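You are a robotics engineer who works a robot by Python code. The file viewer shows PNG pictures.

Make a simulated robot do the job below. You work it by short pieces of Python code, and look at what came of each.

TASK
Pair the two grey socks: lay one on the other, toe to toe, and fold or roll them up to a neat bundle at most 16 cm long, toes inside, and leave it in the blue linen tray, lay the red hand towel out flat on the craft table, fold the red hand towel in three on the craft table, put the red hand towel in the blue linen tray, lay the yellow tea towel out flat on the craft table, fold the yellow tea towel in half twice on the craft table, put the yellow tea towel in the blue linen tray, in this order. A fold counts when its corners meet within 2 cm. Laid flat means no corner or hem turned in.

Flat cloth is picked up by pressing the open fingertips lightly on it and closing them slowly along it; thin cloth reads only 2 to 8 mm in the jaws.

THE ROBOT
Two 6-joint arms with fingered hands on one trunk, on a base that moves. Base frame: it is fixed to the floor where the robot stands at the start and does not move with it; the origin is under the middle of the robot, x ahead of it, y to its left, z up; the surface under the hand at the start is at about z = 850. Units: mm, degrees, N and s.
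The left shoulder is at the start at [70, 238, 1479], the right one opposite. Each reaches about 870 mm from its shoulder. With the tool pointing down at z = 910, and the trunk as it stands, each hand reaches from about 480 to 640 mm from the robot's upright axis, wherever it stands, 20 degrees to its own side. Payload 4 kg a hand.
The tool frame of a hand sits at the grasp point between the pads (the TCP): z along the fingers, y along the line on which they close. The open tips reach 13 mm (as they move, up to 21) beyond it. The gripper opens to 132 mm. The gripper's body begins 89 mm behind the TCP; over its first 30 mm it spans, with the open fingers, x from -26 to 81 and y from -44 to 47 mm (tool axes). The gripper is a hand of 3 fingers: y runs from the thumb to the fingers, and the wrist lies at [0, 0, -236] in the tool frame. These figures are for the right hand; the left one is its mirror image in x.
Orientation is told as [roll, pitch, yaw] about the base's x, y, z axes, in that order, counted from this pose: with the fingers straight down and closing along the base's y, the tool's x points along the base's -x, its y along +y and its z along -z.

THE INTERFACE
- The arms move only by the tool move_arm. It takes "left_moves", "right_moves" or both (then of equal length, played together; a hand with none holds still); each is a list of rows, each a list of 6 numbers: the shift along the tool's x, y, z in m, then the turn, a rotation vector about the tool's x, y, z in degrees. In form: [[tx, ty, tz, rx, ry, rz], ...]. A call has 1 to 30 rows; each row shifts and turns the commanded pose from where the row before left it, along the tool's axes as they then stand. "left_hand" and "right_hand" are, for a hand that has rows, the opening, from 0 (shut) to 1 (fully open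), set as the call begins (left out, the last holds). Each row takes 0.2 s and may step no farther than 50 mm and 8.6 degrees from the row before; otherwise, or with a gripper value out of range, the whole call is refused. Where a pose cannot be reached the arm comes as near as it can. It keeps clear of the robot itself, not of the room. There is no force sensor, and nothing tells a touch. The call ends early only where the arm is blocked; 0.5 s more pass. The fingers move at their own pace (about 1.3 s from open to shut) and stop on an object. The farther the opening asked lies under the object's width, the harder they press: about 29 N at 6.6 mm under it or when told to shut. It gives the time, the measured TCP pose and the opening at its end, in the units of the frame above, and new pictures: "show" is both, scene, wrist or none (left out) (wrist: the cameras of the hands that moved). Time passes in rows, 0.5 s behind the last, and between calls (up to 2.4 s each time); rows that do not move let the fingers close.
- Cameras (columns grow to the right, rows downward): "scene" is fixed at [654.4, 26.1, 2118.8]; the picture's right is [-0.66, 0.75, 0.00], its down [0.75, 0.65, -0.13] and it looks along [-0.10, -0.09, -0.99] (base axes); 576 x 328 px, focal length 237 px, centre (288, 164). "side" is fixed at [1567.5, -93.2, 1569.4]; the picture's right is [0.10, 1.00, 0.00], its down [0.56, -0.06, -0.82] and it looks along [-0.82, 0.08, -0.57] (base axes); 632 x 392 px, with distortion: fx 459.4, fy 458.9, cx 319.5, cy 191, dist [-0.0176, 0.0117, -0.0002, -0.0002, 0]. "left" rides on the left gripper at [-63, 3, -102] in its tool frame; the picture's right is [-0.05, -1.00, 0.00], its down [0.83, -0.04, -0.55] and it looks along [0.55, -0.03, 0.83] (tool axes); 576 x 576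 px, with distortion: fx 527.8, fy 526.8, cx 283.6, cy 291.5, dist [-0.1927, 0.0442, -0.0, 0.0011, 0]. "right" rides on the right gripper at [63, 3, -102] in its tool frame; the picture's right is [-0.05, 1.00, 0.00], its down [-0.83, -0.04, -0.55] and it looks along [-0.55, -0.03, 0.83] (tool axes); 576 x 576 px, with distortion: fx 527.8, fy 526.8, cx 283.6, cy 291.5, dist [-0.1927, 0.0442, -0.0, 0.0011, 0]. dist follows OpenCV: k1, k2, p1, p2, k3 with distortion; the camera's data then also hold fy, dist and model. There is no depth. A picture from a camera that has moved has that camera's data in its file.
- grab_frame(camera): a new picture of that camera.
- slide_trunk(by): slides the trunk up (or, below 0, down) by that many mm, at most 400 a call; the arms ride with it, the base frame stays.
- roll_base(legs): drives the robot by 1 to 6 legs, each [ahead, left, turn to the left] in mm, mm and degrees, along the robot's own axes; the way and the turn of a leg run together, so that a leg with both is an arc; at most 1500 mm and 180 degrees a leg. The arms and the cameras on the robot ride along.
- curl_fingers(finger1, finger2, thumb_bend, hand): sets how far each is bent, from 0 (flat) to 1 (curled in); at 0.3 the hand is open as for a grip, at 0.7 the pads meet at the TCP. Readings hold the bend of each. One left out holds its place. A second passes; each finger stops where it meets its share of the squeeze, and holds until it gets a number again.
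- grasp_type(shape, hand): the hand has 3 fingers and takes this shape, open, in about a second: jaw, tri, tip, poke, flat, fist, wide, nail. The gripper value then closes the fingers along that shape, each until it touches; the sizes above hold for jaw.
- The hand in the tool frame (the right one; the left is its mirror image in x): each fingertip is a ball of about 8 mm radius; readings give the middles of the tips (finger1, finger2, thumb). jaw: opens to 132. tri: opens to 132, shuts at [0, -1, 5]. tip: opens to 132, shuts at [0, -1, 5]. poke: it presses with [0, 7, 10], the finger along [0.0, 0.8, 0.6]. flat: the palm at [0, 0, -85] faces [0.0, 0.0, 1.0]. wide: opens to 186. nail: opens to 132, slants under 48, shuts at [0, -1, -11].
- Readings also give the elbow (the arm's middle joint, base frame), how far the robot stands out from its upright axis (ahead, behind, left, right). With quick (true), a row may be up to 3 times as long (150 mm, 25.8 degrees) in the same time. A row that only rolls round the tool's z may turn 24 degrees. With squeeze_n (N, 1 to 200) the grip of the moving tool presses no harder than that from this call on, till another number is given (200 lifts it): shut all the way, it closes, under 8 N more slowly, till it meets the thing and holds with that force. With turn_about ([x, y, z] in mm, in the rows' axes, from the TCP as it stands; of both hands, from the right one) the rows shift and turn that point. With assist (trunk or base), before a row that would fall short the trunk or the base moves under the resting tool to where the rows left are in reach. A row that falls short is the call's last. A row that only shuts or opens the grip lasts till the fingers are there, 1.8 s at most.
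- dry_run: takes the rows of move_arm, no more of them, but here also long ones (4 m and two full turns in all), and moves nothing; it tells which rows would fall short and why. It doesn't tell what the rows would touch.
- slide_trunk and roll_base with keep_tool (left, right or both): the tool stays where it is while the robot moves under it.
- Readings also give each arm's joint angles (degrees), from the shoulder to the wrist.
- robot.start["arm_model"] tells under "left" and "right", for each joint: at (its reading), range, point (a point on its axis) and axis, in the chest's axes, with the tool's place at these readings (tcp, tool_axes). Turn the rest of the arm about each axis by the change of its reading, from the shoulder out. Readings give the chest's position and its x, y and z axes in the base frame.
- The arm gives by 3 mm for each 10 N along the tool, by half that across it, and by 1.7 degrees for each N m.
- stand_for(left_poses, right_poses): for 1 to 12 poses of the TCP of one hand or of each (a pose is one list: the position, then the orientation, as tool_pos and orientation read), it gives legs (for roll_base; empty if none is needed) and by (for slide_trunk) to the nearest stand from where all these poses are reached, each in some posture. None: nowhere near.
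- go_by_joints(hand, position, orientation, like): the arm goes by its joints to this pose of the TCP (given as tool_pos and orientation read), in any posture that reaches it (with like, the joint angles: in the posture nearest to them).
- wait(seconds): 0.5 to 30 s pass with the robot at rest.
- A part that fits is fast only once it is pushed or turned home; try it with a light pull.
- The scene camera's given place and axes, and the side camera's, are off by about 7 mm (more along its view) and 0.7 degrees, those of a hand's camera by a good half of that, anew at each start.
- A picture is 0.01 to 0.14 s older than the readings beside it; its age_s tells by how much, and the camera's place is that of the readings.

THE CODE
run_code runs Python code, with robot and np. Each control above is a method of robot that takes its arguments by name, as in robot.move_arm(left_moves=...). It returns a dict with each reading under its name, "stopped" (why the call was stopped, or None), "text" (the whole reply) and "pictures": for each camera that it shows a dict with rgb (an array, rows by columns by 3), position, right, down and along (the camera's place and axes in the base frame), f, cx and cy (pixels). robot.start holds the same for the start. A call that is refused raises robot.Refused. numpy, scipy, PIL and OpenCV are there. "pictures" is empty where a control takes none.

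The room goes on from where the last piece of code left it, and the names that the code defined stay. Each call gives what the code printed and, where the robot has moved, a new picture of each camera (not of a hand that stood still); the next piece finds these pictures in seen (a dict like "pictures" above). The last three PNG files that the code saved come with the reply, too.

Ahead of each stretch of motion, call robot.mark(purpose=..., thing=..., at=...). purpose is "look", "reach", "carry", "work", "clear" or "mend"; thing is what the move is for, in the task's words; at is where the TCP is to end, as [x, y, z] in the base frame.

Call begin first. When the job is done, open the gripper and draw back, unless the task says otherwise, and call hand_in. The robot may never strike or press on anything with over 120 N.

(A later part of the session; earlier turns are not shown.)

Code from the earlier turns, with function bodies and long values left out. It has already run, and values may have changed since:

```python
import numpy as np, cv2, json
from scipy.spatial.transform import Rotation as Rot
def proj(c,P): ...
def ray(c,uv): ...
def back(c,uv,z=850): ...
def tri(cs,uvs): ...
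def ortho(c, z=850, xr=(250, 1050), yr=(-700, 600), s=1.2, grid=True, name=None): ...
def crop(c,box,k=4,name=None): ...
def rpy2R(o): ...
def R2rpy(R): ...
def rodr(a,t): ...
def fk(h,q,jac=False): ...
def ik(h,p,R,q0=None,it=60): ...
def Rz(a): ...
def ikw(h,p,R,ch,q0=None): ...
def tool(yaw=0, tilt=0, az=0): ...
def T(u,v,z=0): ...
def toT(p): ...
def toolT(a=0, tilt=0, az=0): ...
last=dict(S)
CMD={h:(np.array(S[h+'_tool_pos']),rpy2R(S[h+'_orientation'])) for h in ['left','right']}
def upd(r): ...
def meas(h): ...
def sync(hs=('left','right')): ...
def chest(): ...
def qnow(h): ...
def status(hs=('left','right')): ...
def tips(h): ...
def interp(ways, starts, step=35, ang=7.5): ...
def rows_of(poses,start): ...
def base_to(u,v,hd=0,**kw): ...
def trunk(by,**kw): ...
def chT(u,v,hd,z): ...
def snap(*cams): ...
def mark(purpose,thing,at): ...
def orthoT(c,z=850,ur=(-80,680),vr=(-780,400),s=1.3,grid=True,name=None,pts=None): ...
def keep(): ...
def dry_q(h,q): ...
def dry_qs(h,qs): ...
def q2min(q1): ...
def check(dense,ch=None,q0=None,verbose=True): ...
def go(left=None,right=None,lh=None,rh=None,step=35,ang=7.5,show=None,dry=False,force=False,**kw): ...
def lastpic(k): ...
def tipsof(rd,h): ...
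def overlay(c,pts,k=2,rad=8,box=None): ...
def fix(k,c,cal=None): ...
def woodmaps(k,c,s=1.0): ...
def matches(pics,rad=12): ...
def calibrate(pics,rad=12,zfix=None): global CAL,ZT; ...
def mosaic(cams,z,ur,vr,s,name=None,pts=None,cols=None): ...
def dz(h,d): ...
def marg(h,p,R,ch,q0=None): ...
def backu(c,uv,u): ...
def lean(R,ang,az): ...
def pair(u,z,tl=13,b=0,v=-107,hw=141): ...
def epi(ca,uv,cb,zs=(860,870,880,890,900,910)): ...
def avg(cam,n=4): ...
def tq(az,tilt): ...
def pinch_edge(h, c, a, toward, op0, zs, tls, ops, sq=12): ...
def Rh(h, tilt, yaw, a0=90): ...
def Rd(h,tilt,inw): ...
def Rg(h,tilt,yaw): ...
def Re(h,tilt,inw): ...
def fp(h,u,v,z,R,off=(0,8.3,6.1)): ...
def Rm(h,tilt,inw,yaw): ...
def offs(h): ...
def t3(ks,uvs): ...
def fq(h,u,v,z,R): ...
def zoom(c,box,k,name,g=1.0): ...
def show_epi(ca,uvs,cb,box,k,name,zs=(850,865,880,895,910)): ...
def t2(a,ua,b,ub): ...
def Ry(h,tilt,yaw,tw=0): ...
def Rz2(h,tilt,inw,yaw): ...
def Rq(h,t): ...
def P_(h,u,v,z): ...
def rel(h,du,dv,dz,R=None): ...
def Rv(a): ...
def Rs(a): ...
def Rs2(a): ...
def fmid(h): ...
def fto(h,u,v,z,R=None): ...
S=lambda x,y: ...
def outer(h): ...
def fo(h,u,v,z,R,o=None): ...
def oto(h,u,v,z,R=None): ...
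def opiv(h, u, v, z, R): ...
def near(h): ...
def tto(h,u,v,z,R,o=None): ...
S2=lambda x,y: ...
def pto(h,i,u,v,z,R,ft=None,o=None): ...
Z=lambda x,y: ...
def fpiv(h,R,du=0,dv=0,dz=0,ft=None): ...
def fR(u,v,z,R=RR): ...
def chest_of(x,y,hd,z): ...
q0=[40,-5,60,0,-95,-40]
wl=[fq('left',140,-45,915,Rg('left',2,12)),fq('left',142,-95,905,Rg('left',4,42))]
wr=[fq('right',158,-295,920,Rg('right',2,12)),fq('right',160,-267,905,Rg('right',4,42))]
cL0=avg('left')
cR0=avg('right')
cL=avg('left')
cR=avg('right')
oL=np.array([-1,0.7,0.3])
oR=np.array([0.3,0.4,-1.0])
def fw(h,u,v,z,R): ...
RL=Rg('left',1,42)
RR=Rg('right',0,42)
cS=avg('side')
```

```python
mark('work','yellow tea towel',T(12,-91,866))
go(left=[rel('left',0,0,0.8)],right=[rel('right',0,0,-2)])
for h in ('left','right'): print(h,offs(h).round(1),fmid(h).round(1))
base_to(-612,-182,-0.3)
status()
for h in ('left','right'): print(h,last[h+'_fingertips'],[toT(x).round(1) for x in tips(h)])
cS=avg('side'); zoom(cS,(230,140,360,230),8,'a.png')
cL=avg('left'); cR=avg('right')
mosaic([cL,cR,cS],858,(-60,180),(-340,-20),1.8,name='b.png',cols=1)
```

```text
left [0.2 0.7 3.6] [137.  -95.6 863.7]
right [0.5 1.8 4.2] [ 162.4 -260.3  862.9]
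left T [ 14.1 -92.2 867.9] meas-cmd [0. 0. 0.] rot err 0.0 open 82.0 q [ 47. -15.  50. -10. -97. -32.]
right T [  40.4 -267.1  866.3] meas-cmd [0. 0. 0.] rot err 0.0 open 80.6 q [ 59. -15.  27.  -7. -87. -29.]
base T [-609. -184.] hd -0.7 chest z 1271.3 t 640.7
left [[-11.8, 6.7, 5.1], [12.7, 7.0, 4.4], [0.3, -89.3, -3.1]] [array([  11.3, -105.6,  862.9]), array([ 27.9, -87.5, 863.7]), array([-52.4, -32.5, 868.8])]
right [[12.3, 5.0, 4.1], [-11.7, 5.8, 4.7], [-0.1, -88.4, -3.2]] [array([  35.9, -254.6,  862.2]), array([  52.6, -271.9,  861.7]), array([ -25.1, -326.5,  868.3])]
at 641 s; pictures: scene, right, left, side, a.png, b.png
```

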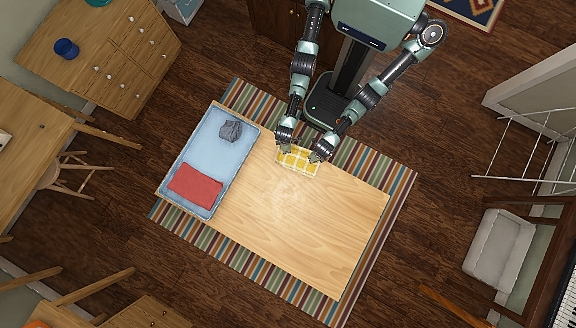

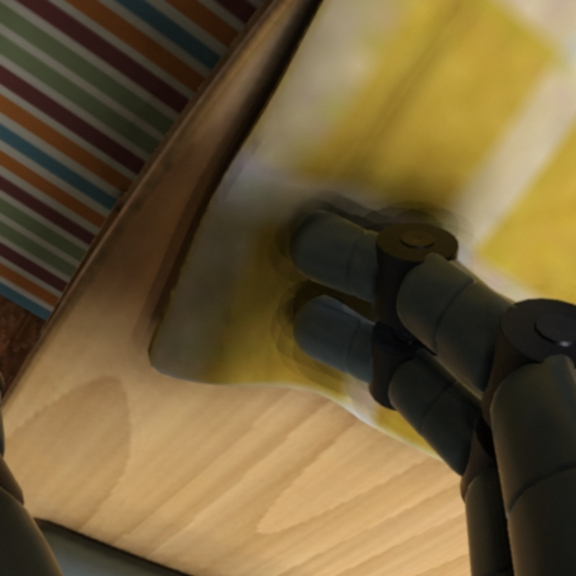

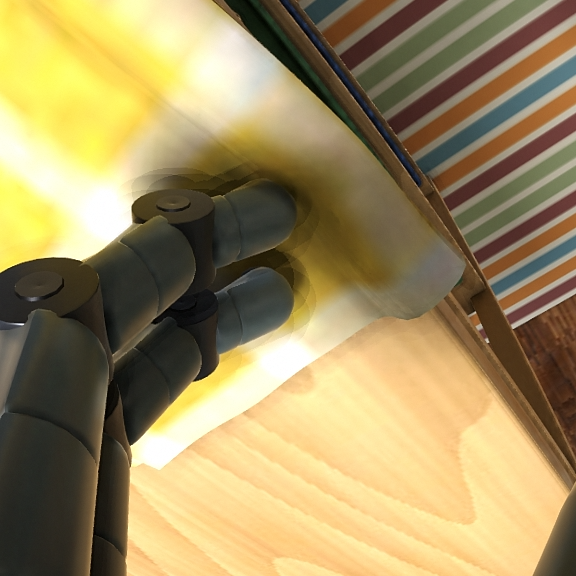

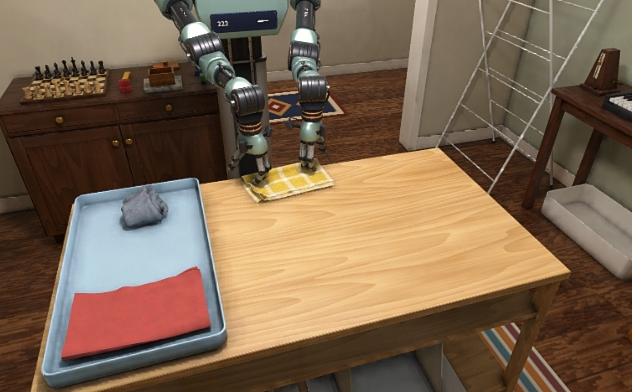

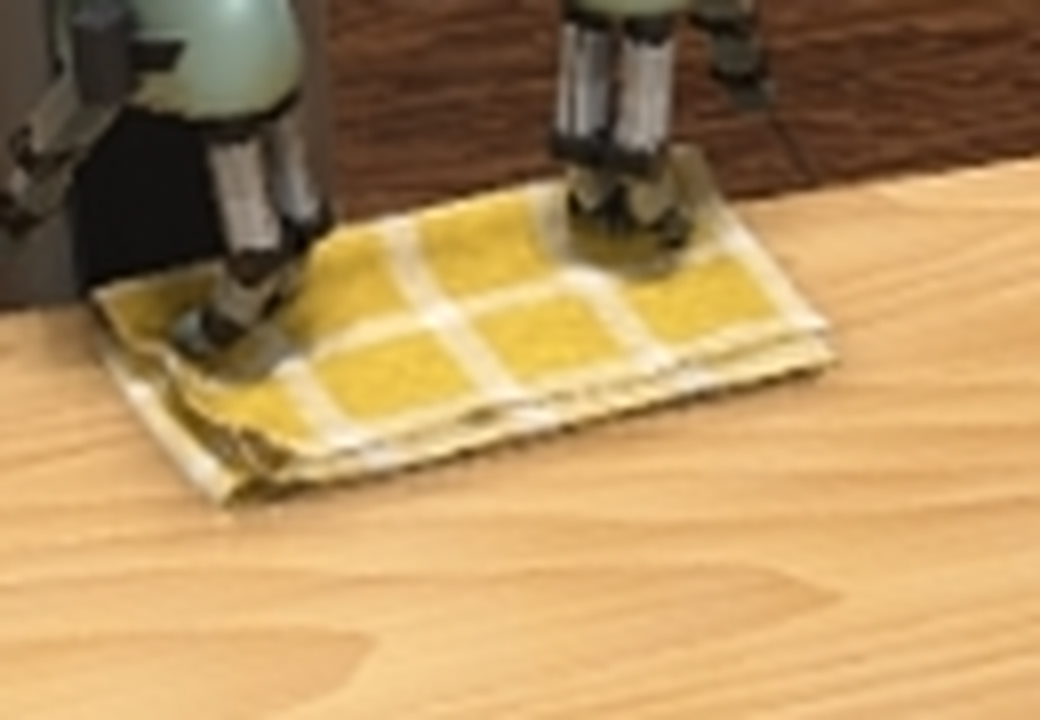

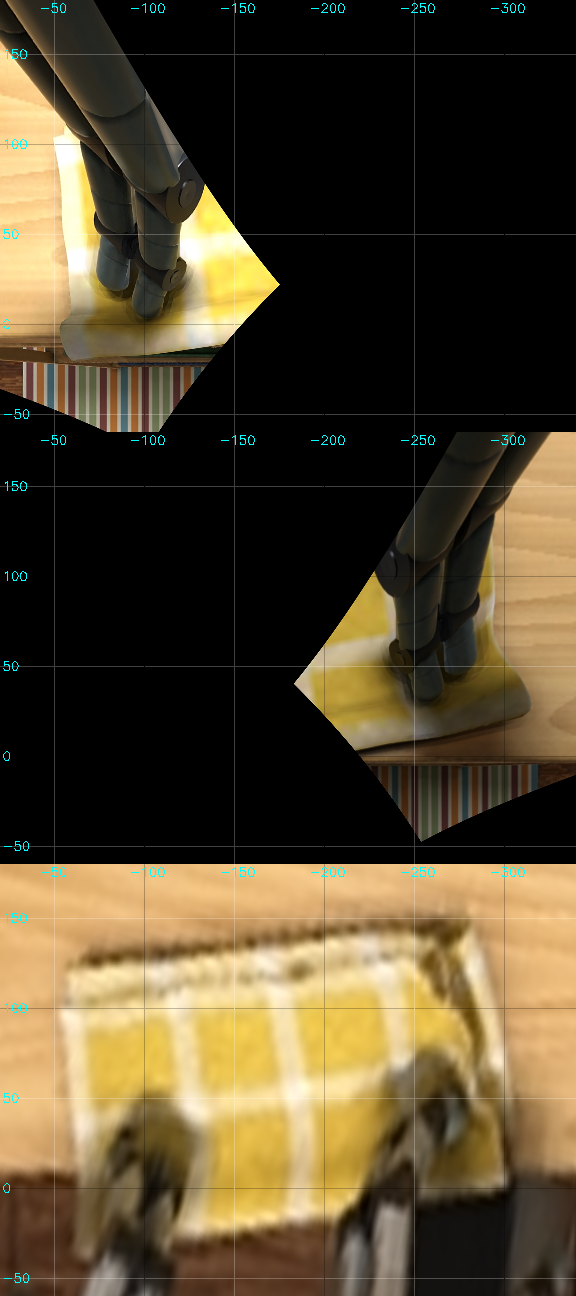

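```python
mark('work','yellow tea towel',T(-12,-96,860))
ft0=np.array([0.2,7.6,4.6])
def fz(h,u,v,dz,R):
    f=fmid(h); return fpiv(h,R,u-f[0],v-f[1],dz,ft=ft0)
wl=[fz('left',19,-98,0,Rg('left',12,42)),fz('left',12,-100,0,Rg('left',28,42)),fz('left',-2,-102,0,Rg('left',44,42))]
wr=[fz('right',28,-268,0,Rg('right',12,42)),fz('right',15,-273,0,Rg('right',28,42)),fz('right',-1,-278,0,Rg('right',44,42))]
d=go(left=wl,right=wr,step=8,ang=4.5,dry=True)
```

```text
left 11 rows; bad [(4, 'body0.3'), (5, 'body0.5'), (6, 'body0.6'), (7, 'body0.7'), (8, 'body0.4')] qmin [ 13. -15.  60.  -9. -99. -42.] qmax [ 42.  -8.  95.  21. -74. -33.]
right 11 rows; bad [] qmin [ 13. -15.  49.  -7. -95. -42.] qmax [ 48.  -5.  93.  25. -74. -32.]
every row is in reach
left fingertips at the last pose, as now bent (base frame): [[383.0, -33.0, 862.0], [394.0, -11.0, 862.0], [324.0, 15.0, 801.0]]
right fingertips at the last pose, as now bent (base frame): [[416.0, -187.0, 861.0], [436.0, -201.0, 861.0], [382.0, -253.0, 800.0]]
at 641 s; pictures: scene, side
```

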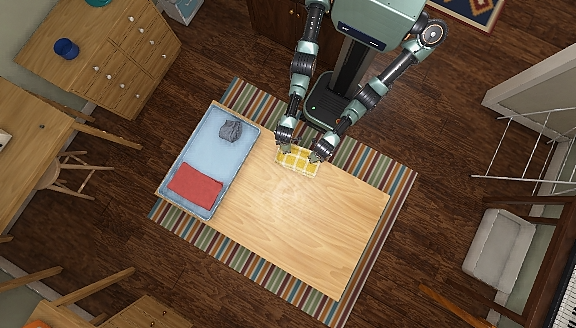

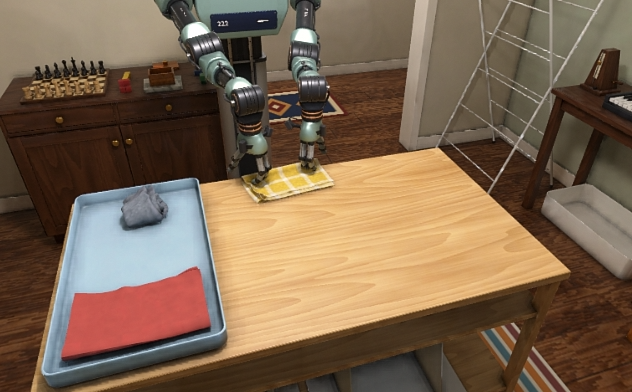

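```python
wl=[fz('left',19,-95,0,Rg('left',12,42)),fz('left',13,-95,0,Rg('left',28,42)),fz('left',-2,-97,0,Rg('left',44,42))]
wr=[fz('right',28,-265,0,Rg('right',12,42)),fz('right',16,-268,0,Rg('right',28,42)),fz('right',-1,-273,0,Rg('right',44,42))]
go(left=wl,right=wr,step=8,ang=4.5)
status()
for h in ('left','right'): print(h,last[h+'_fingertips'],[toT(x).round(1) for x in tips(h)])
cS=avg('side'); zoom(cS,(230,130,360,220),8,'a.png')
cL=avg('left'); cR=avg('right')
mosaic([cL,cR,cS],858,(-80,160),(-340,-20),1.8,name='b.png',cols=1)
```

```text
left T [ -8.  -92.6 861. ] meas-cmd [ 0.3 -0.5 -0.5] rot err 0.2 open 83.1 q [ 14.  -6.  92.  24. -73. -42.]
right T [  -8.6 -279.4  861.7] meas-cmd [-2.5 -2.5  1.9] rot err 0.6 open 83.0 q [ 15.  -6.  91.  23. -74. -42.]
base T [-610. -184.] hd -0.7 chest z 1271.3 t 643.3
left [[-11.7, 7.6, 5.8], [12.1, 9.3, 4.8], [0.3, -89.3, -3.1]] [array([  -8.8, -107.7,  862.1]), array([  7.6, -90.4, 864. ]), array([-56.9, -47.9, 801.1])]
right [[11.7, 9.4, 5.9], [-11.9, 7.7, 5.9], [-0.1, -88.4, -3.2]] [array([  -8.3, -263.5,  864. ]), array([   6.6, -281.9,  862.7]), array([ -58.1, -323.5,  803.2])]
at 643 s; pictures: scene, right, left, side, a.png, b.png
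```

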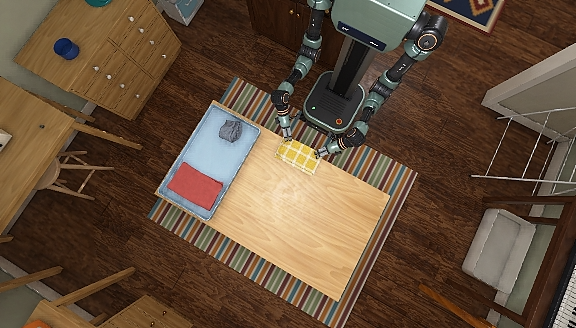

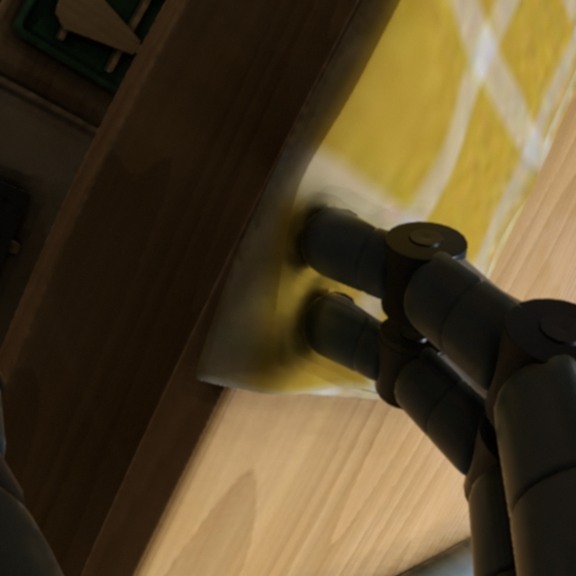

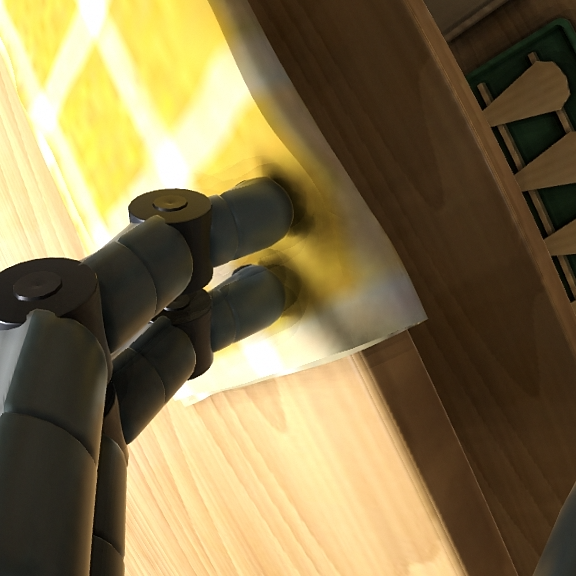

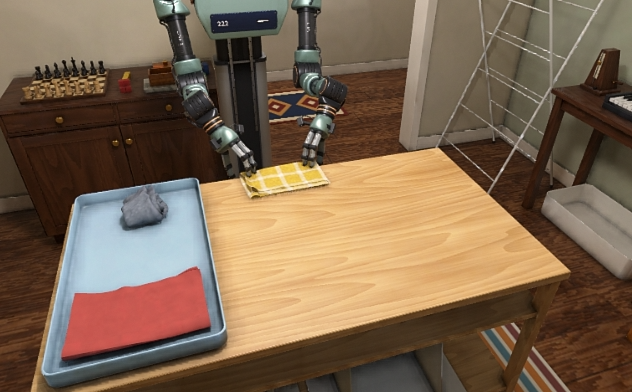

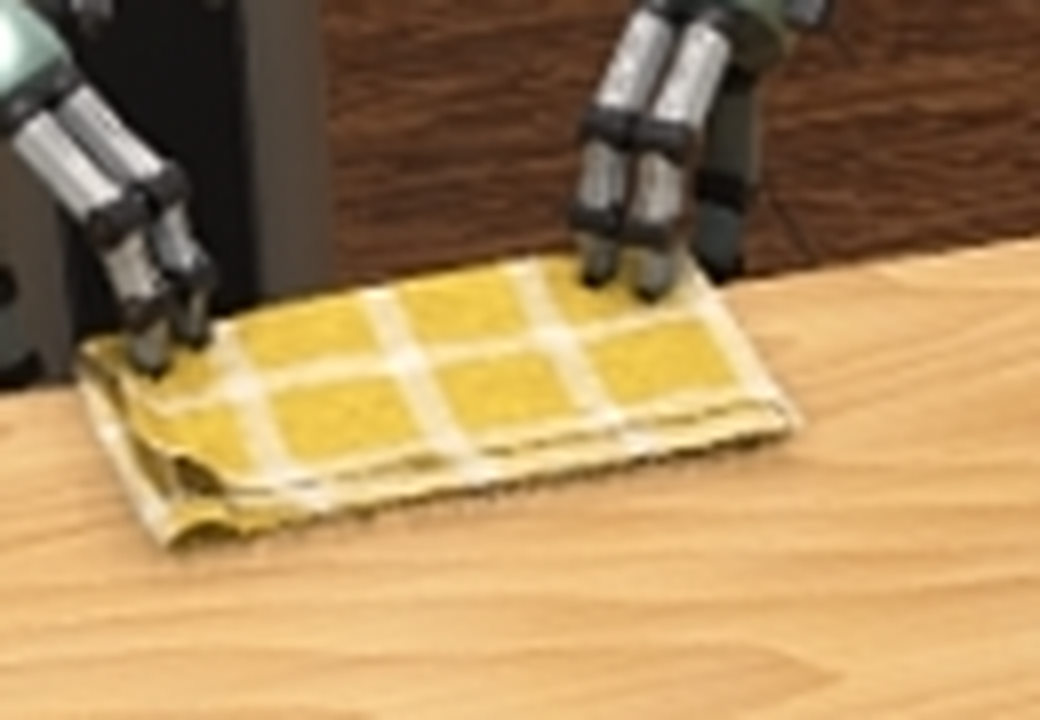

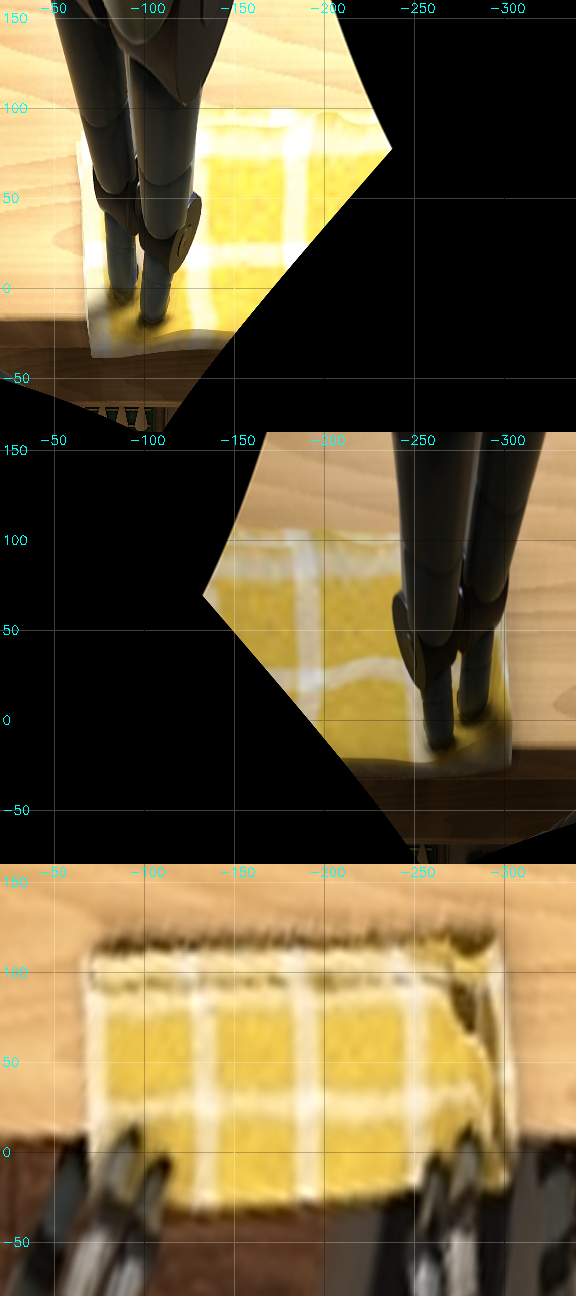

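```python
zoom(cL,(150,340,270,430),8,'c.png')
mark('reach','yellow tea towel',T(-12,-93,861))
go(left=[rel('left',-4,0,0)],right=[rel('right',-4,0,0)])
for h in ('left','right'): upd(robot.curl_fingers(thumb_bend=.74,hand=h))
upd(robot.wait(seconds=0.6))
status()
for h in ('left','right'): print(h,last[h+'_fingertips'],last[h+'_bend'],[toT(x).round(1) for x in tips(h)])
cS=avg('side'); zoom(cS,(230,130,360,220),8,'a.png')
cL=avg('left'); cR=avg('right')
```

```text
left T [-10.7 -93.2 861.7] meas-cmd [ 1.7 -0.8  0.2] rot err 0.2 open 9.2 q [ 13.  -6.  93.  24. -73. -42.]
right T [ -11.  -280.2  860.7] meas-cmd [-0.8 -2.9  0.9] rot err 0.4 open 8.3 q [ 14.  -6.  92.  23. -74. -42.]
base T [-610. -184.] hd -0.7 chest z 1271.3 t 647.3
left [[-12.4, 12.7, 7.7], [11.8, 11.2, 5.5], [-0.5, -7.6, 3.1]] [0.67, 0.67, 0.7] [array([  -8.3, -112.1,  865. ]), array([  6.1, -92.4, 865.5]), array([-13.5, -91.3, 854.2])]
right [[12.8, 10.9, 6.1], [-12.1, 10.3, 6.2], [0.1, -9.1, 3.8]] [0.68, 0.68, 0.7] [array([ -10.5, -262.6,  863.8]), array([   5.8, -281.4,  863.3]), array([ -14. , -282.8,  851.7])]
at 647 s; pictures: scene, right, left, side, c.png, a.png
```

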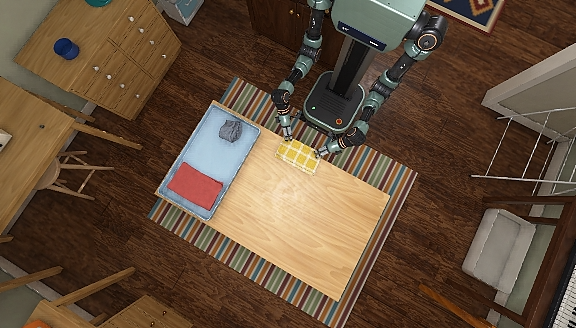

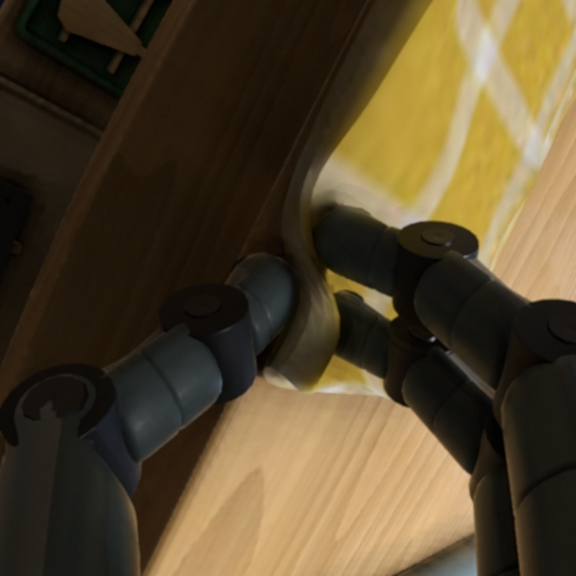

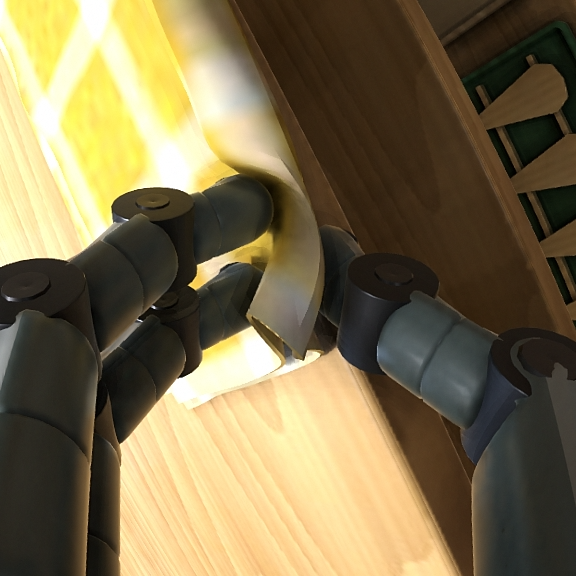

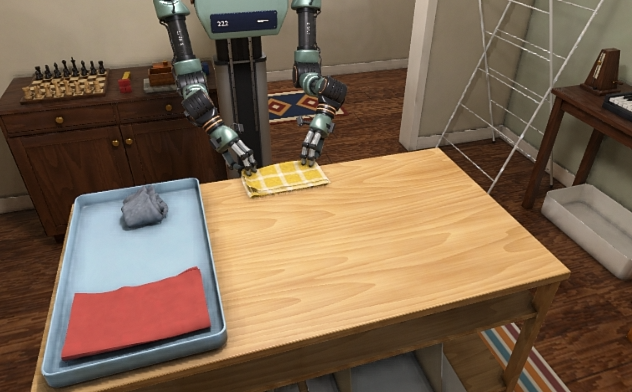

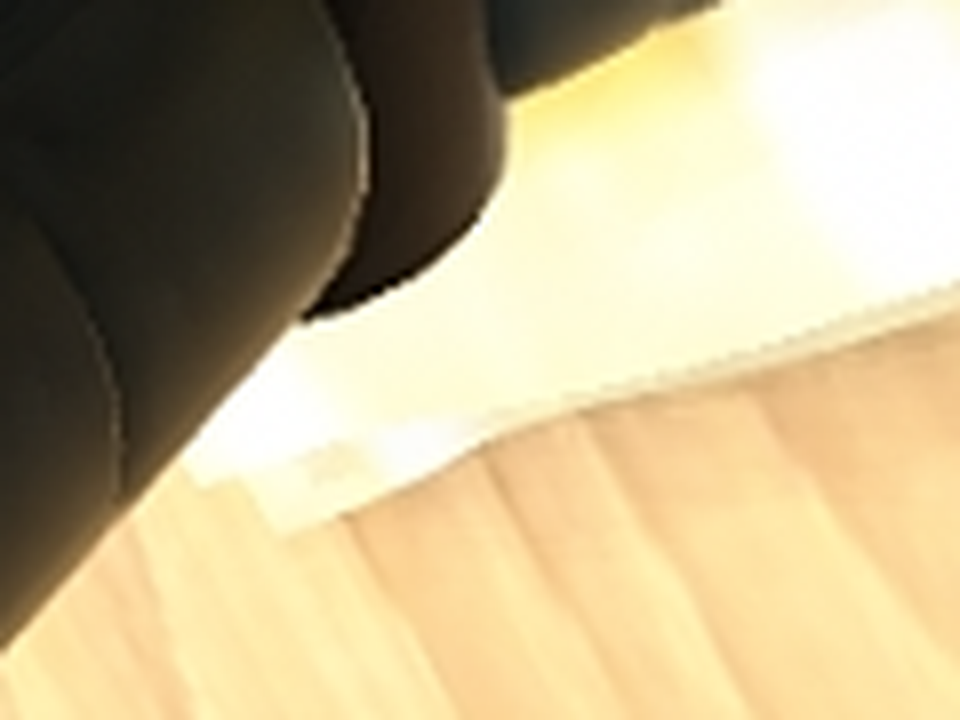

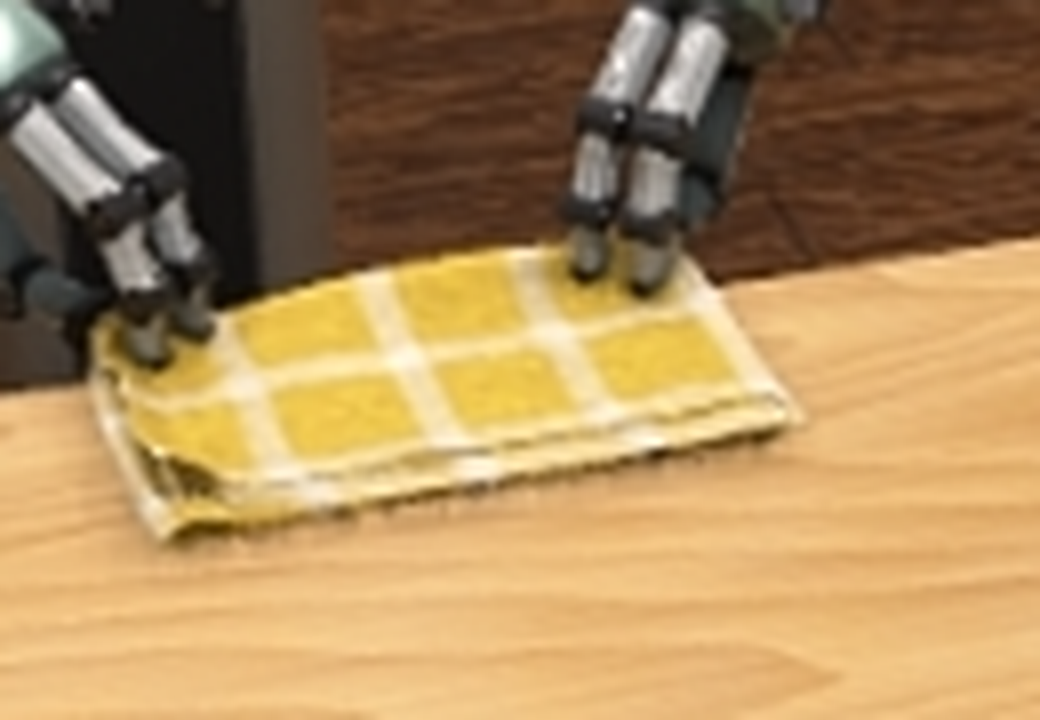

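```python
cL=avg('left',8)
zoom(cL,(160,270,360,420),6,'a.png',g=1.3)
zoom(cL,(160,360,250,420),12,'b.png',g=4)
zoom(cR,(230,260,400,410),6,'c.png',g=0.7)
print(toT(cL['position']).round(1))
for p,z in [((188,409),851),((177,401),854)]: print(toT(back(cL,np.array([p]),z)[0]).round(1))
```

```text
[-106.   -91.8  936.3]
[ 93.1 -58.  851. ]
[ 92.2 -63.2 854. ]
at 647 s; pictures: a.png, b.png, c.png
```

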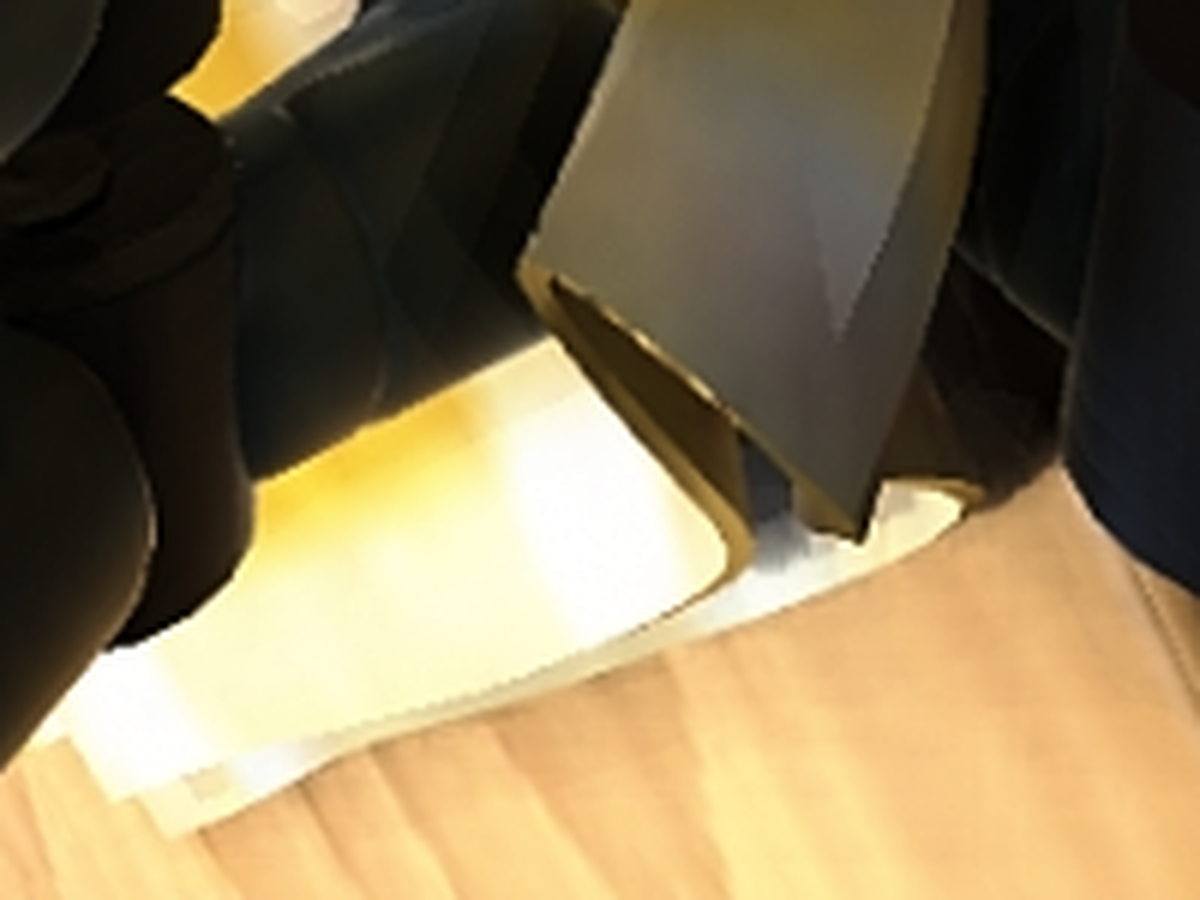

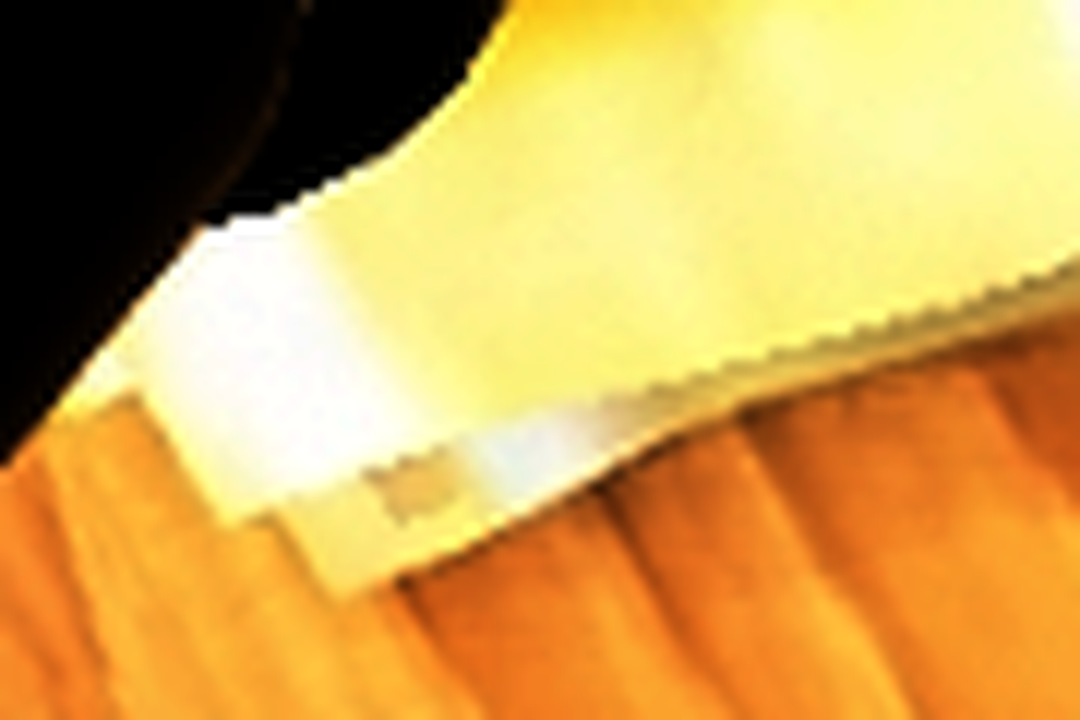

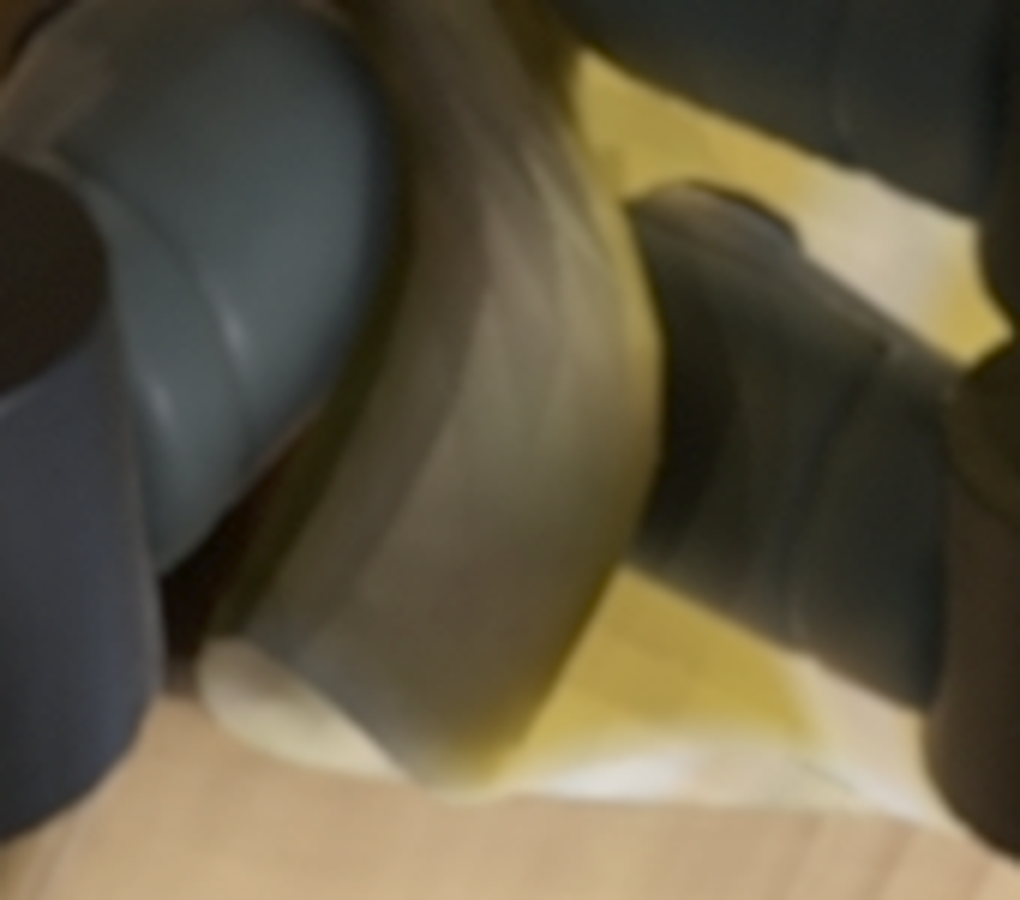

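```python
for n,p,z in [('L2',(188.5,410),851),('L1',(179,403.7),856),('L1',(179,403.7),858),('T1e',(171.5,392.7),854),('T1e',(164,395),854)]: print(n,toT(back(cL,np.array([p]),z)[0]).round(1))
cC=avg('scene',6); cS=avg('side',6)
mosaic([cS],856,(0,600),(-770,-390),1.6,name='a.png')
for bu in (-300,-285):
    ch=chT(bu,-575,0,1270)
    for (u,z,t,inw,yw) in [(360,1020,30,26,4),(355,965,34,24,6),(320,935,40,20,10),(285,905,42,16,14),(250,885,40,12,16),(232,878,36,12,16),(195,880,36,12,16)]:
        print(bu,u,z,marg('left',T(u,-575+93,z),Rm('left',t,inw,yw),ch,q0),marg('right',T(u,-575-93,z),Rm('right',t,inw,yw),ch,q0)['body'])
```

```text
L2 [ 93.2 -57.5 851. ]
L1 [ 86.9 -62.7 856. ]
L1 [ 82.1 -63.4 858. ]
T1e [ 93.3 -67.1 854. ]
T1e [101.6 -66.8 854. ]
-300 360 1020 {'e': 0.0, 'body': 10.1, 'q': [38.0, -6.0, 89.0, 23.0, -98.0, 0.0]} 10.6
-300 355 965 {'e': 0.0, 'body': 6.8, 'q': [30.0, -6.0, 90.0, 21.0, -89.0, -6.0]} 7.4
-300 320 935 {'e': 0.0, 'body': 1.1, 'q': [19.0, -8.0, 100.0, 18.0, -84.0, -13.0]} 1.7
-300 285 905 {'e': 0.0, 'body': -1.0, 'q': [10.0, -10.0, 106.0, 16.0, -80.0, -19.0]} -0.3
-300 250 885 {'e': 0.0, 'body': -5.2, 'q': [4.0, -14.0, 111.0, 10.0, -81.0, -23.0]} -4.4
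-300 232 878 {'e': 0.0, 'body': -6.6, 'q': [3.0, -16.0, 113.0, 7.0, -85.0, -22.0]} -5.8
-300 195 880 {'e': 0.0, 'body': -9.9, 'q': [-4.0, -19.0, 120.0, 5.0, -86.0, -25.0]} -8.9
-285 360 1020 {'e': 0.0, 'body': 8.9, 'q': [36.0, -6.0, 93.0, 22.0, -100.0, 1.0]} 9.5
-285 355 965 {'e': 0.0, 'body': 5.6, 'q': [28.0, -7.0, 94.0, 21.0, -91.0, -6.0]} 6.1
-285 320 935 {'e': 0.1, 'body': 0.5, 'q': [16.0, -9.0, 104.0, 18.0, -85.0, -13.0]} 1.2
-285 285 905 {'e': 0.0, 'body': -1.7, 'q': [8.0, -11.0, 109.0, 16.0, -81.0, -20.0]} -1.0
-285 250 885 {'e': 0.0, 'body': -6.3, 'q': [1.0, -15.0, 114.0, 9.0, -81.0, -23.0]} -5.4
-285 232 878 {'e': 0.0, 'body': -7.8, 'q': [0.0, -17.0, 115.0, 6.0, -86.0, -23.0]} -6.9
-285 195 880 {'e': 0.1, 'body': -11.4, 'q': [-7.0, -20.0, 122.0, 5.0, -87.0, -27.0]} -10.3
at 647 s; pictures: a.png
```

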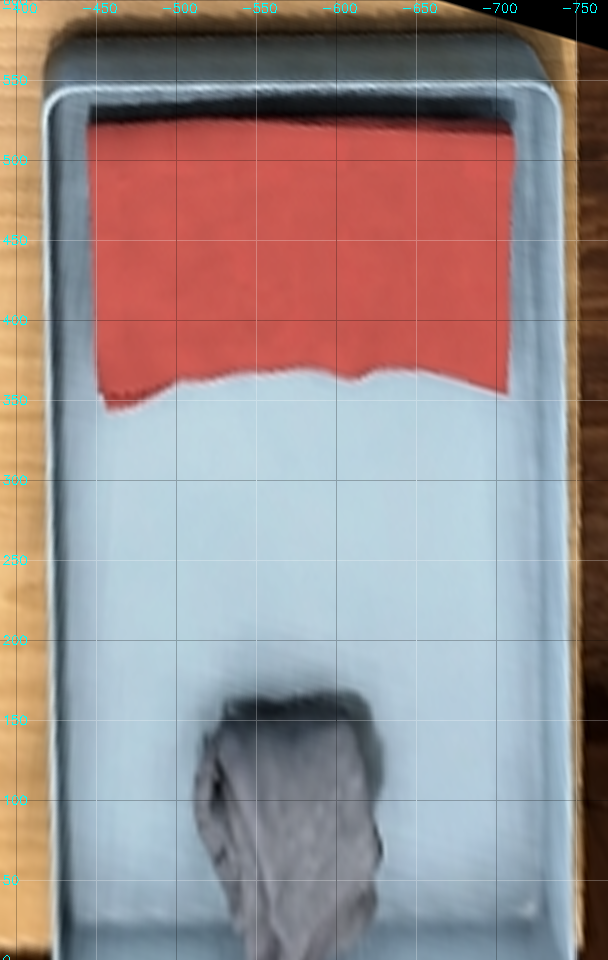

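```python
for bu in (-400,):
    ch=chT(bu,-586,0,1270)
    for (u,z,t,inw,yw) in [(335,1040,28,26,4),(322,958,32,24,6),(300,942,34,22,8),(268,912,32,20,10),(245,890,28,16,12),(233,878,26,14,14),(198,880,26,14,14),(180,960,26,14,14)]:
        print(bu,u,z,marg('left',T(u,-586+93,z),Rm('left',t,inw,yw),ch,q0),marg('right',T(u,-586-93,z),Rm('right',t,inw,yw),ch,q0)['body'])
mark('carry','yellow tea towel',T(233,-493,878))
oL=offs('left')*[1,1,0]+[0,0,-2]; oR=offs('right')*[1,1,0]+[0,0,-2]
from scipy.spatial.transform import Slerp
def mixR(A,B,f): return Rot.from_rotvec(Rot.from_matrix(B@A.T).as_rotvec()*f).as_matrix()@A
ways={}
for h,s in (('left',1),('right',-1)):
    A=CMD[h][1]; B=Rm(h,28,26,4); vh=-187+s*93
    ways[h]=[(P_(h,-10,vh,874),A),(P_(h,10,vh,908),mixR(A,B,.35)),(P_(h,50,vh,958),mixR(A,B,.8)),(P_(h,90,vh-2,1005),B),(P_(h,122,vh-4,1040),B)]
go(left=ways['left'],right=ways['right'],lh=0,rh=0,squeeze_n=17,step=18,ang=6)
status()
cS=avg('side'); zoom(cS,(200,70,380,220),6,'a.png')
```

```text
-400 335 1040 {'e': 0.0, 'body': 15.7, 'q': [55.0, -4.0, 63.0, 24.0, -91.0, -2.0]} 16.1
-400 322 958 {'e': 0.0, 'body': 12.6, 'q': [43.0, -5.0, 68.0, 23.0, -82.0, -8.0]} 13.0
-400 300 942 {'e': 0.0, 'body': 9.9, 'q': [37.0, -6.0, 75.0, 21.0, -82.0, -10.0]} 10.3
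-400 268 912 {'e': 0.1, 'body': 6.8, 'q': [31.0, -7.0, 81.0, 19.0, -84.0, -11.0]} 7.2
-400 245 890 {'e': 0.1, 'body': 3.6, 'q': [29.0, -9.0, 83.0, 12.0, -87.0, -11.0]} 4.1
-400 233 878 {'e': 0.1, 'body': 2.2, 'q': [27.0, -10.0, 83.0, 10.0, -88.0, -13.0]} 2.7
-400 198 880 {'e': 0.0, 'body': -1.4, 'q': [21.0, -11.0, 93.0, 8.0, -92.0, -13.0]} -0.8
-400 180 960 {'e': 0.0, 'body': -2.8, 'q': [25.0, -14.0, 103.0, 6.0, -106.0, -11.0]} -2.1
left T [ 120.7  -96.6 1040.7] meas-cmd [ 0.2  0.3 -1.3] rot err 0.3 open 1.9 q [ 55.  -4.  60.  24. -89.  -2.]
right T [ 124.  -281.4 1043.5] meas-cmd [0.6 0.  1.5] rot err 0.3 open 0.0 q [ 56.  -4.  58.  25. -88.  -3.]
base T [-610. -184.] hd -0.7 chest z 1271.1 t 650.8
at 651 s; pictures: scene, right, left, side, a.png
```

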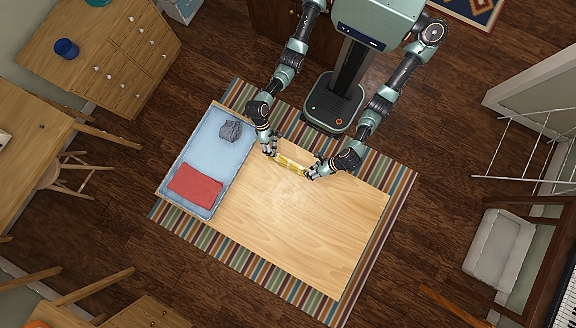

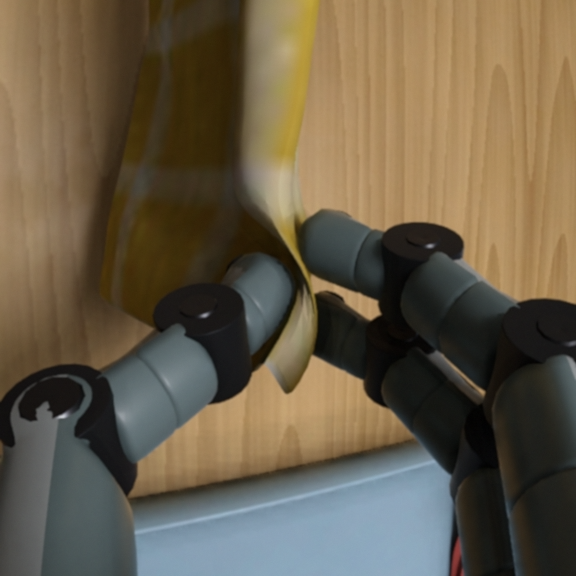

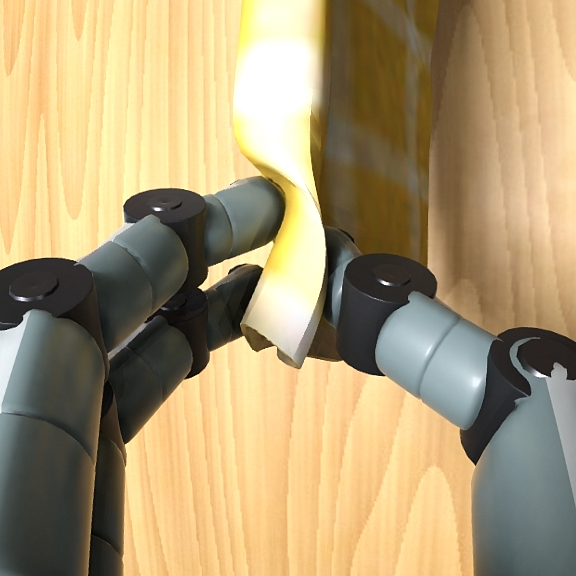

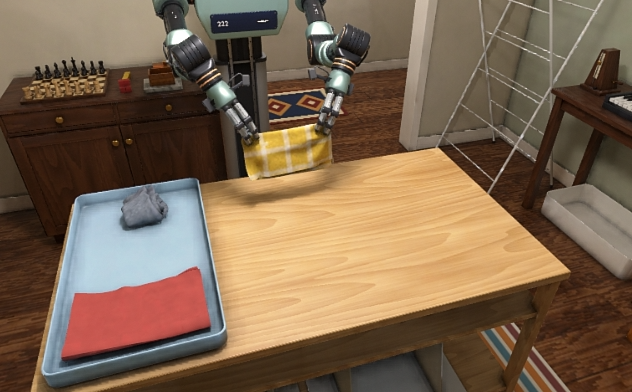

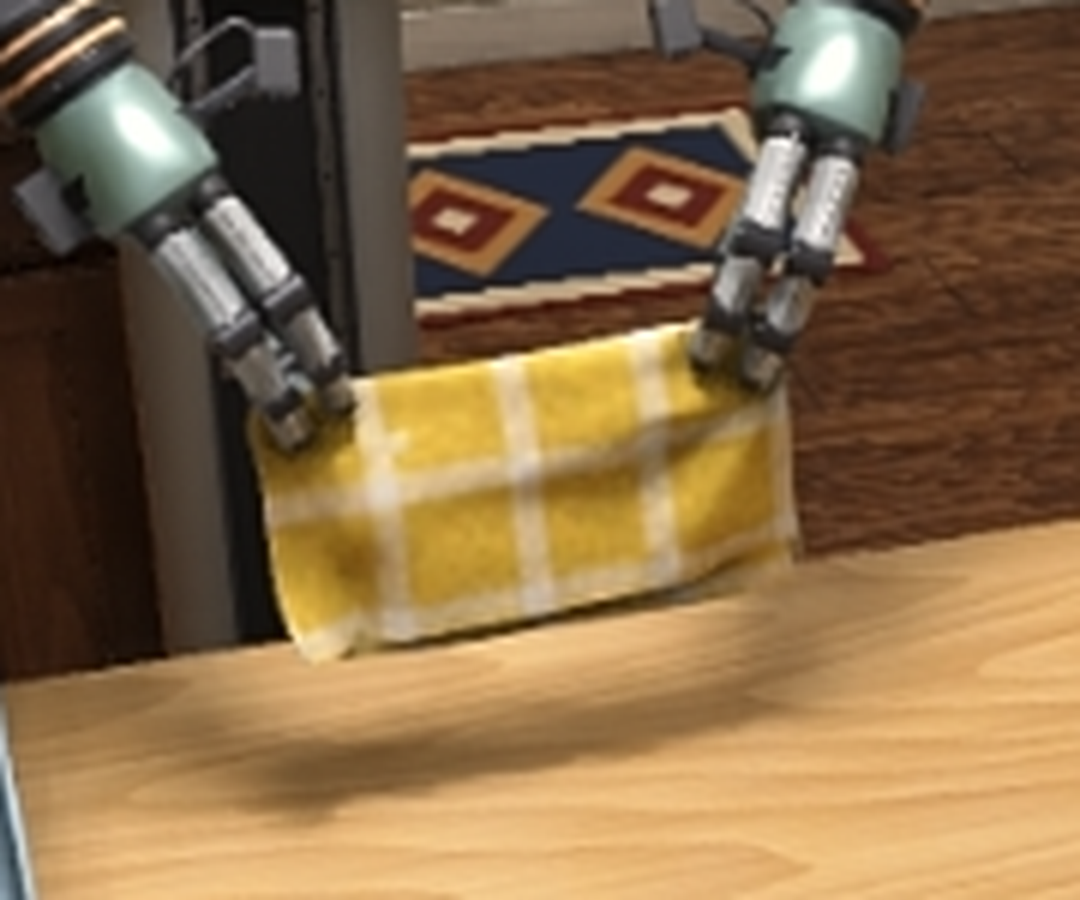

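```python
base_to(-402,-590,0)
status()
cS=avg('side',6); cC=avg('scene',6); cL=avg('left'); cR=avg('right')
zoom(cS,(40,130,250,340),5,'a.png')
mosaic([cL,cR],858,(130,480),(-760,-400),1.5,name='b.png')
```

```text
left T [ 328.9 -491.8 1039.9] meas-cmd [0. 0. 0.] rot err 0.0 open 1.9 q [ 55.  -4.  60.  24. -89.  -2.]
right T [ 333.5 -675.  1041.5] meas-cmd [0. 0. 0.] rot err 0.0 open 0.0 q [ 56.  -4.  58.  25. -88.  -3.]
base T [-402. -589.] hd 0.4 chest z 1270.4 t 654.8
at 655 s; pictures: scene, right, left, side, a.png, b.png
```

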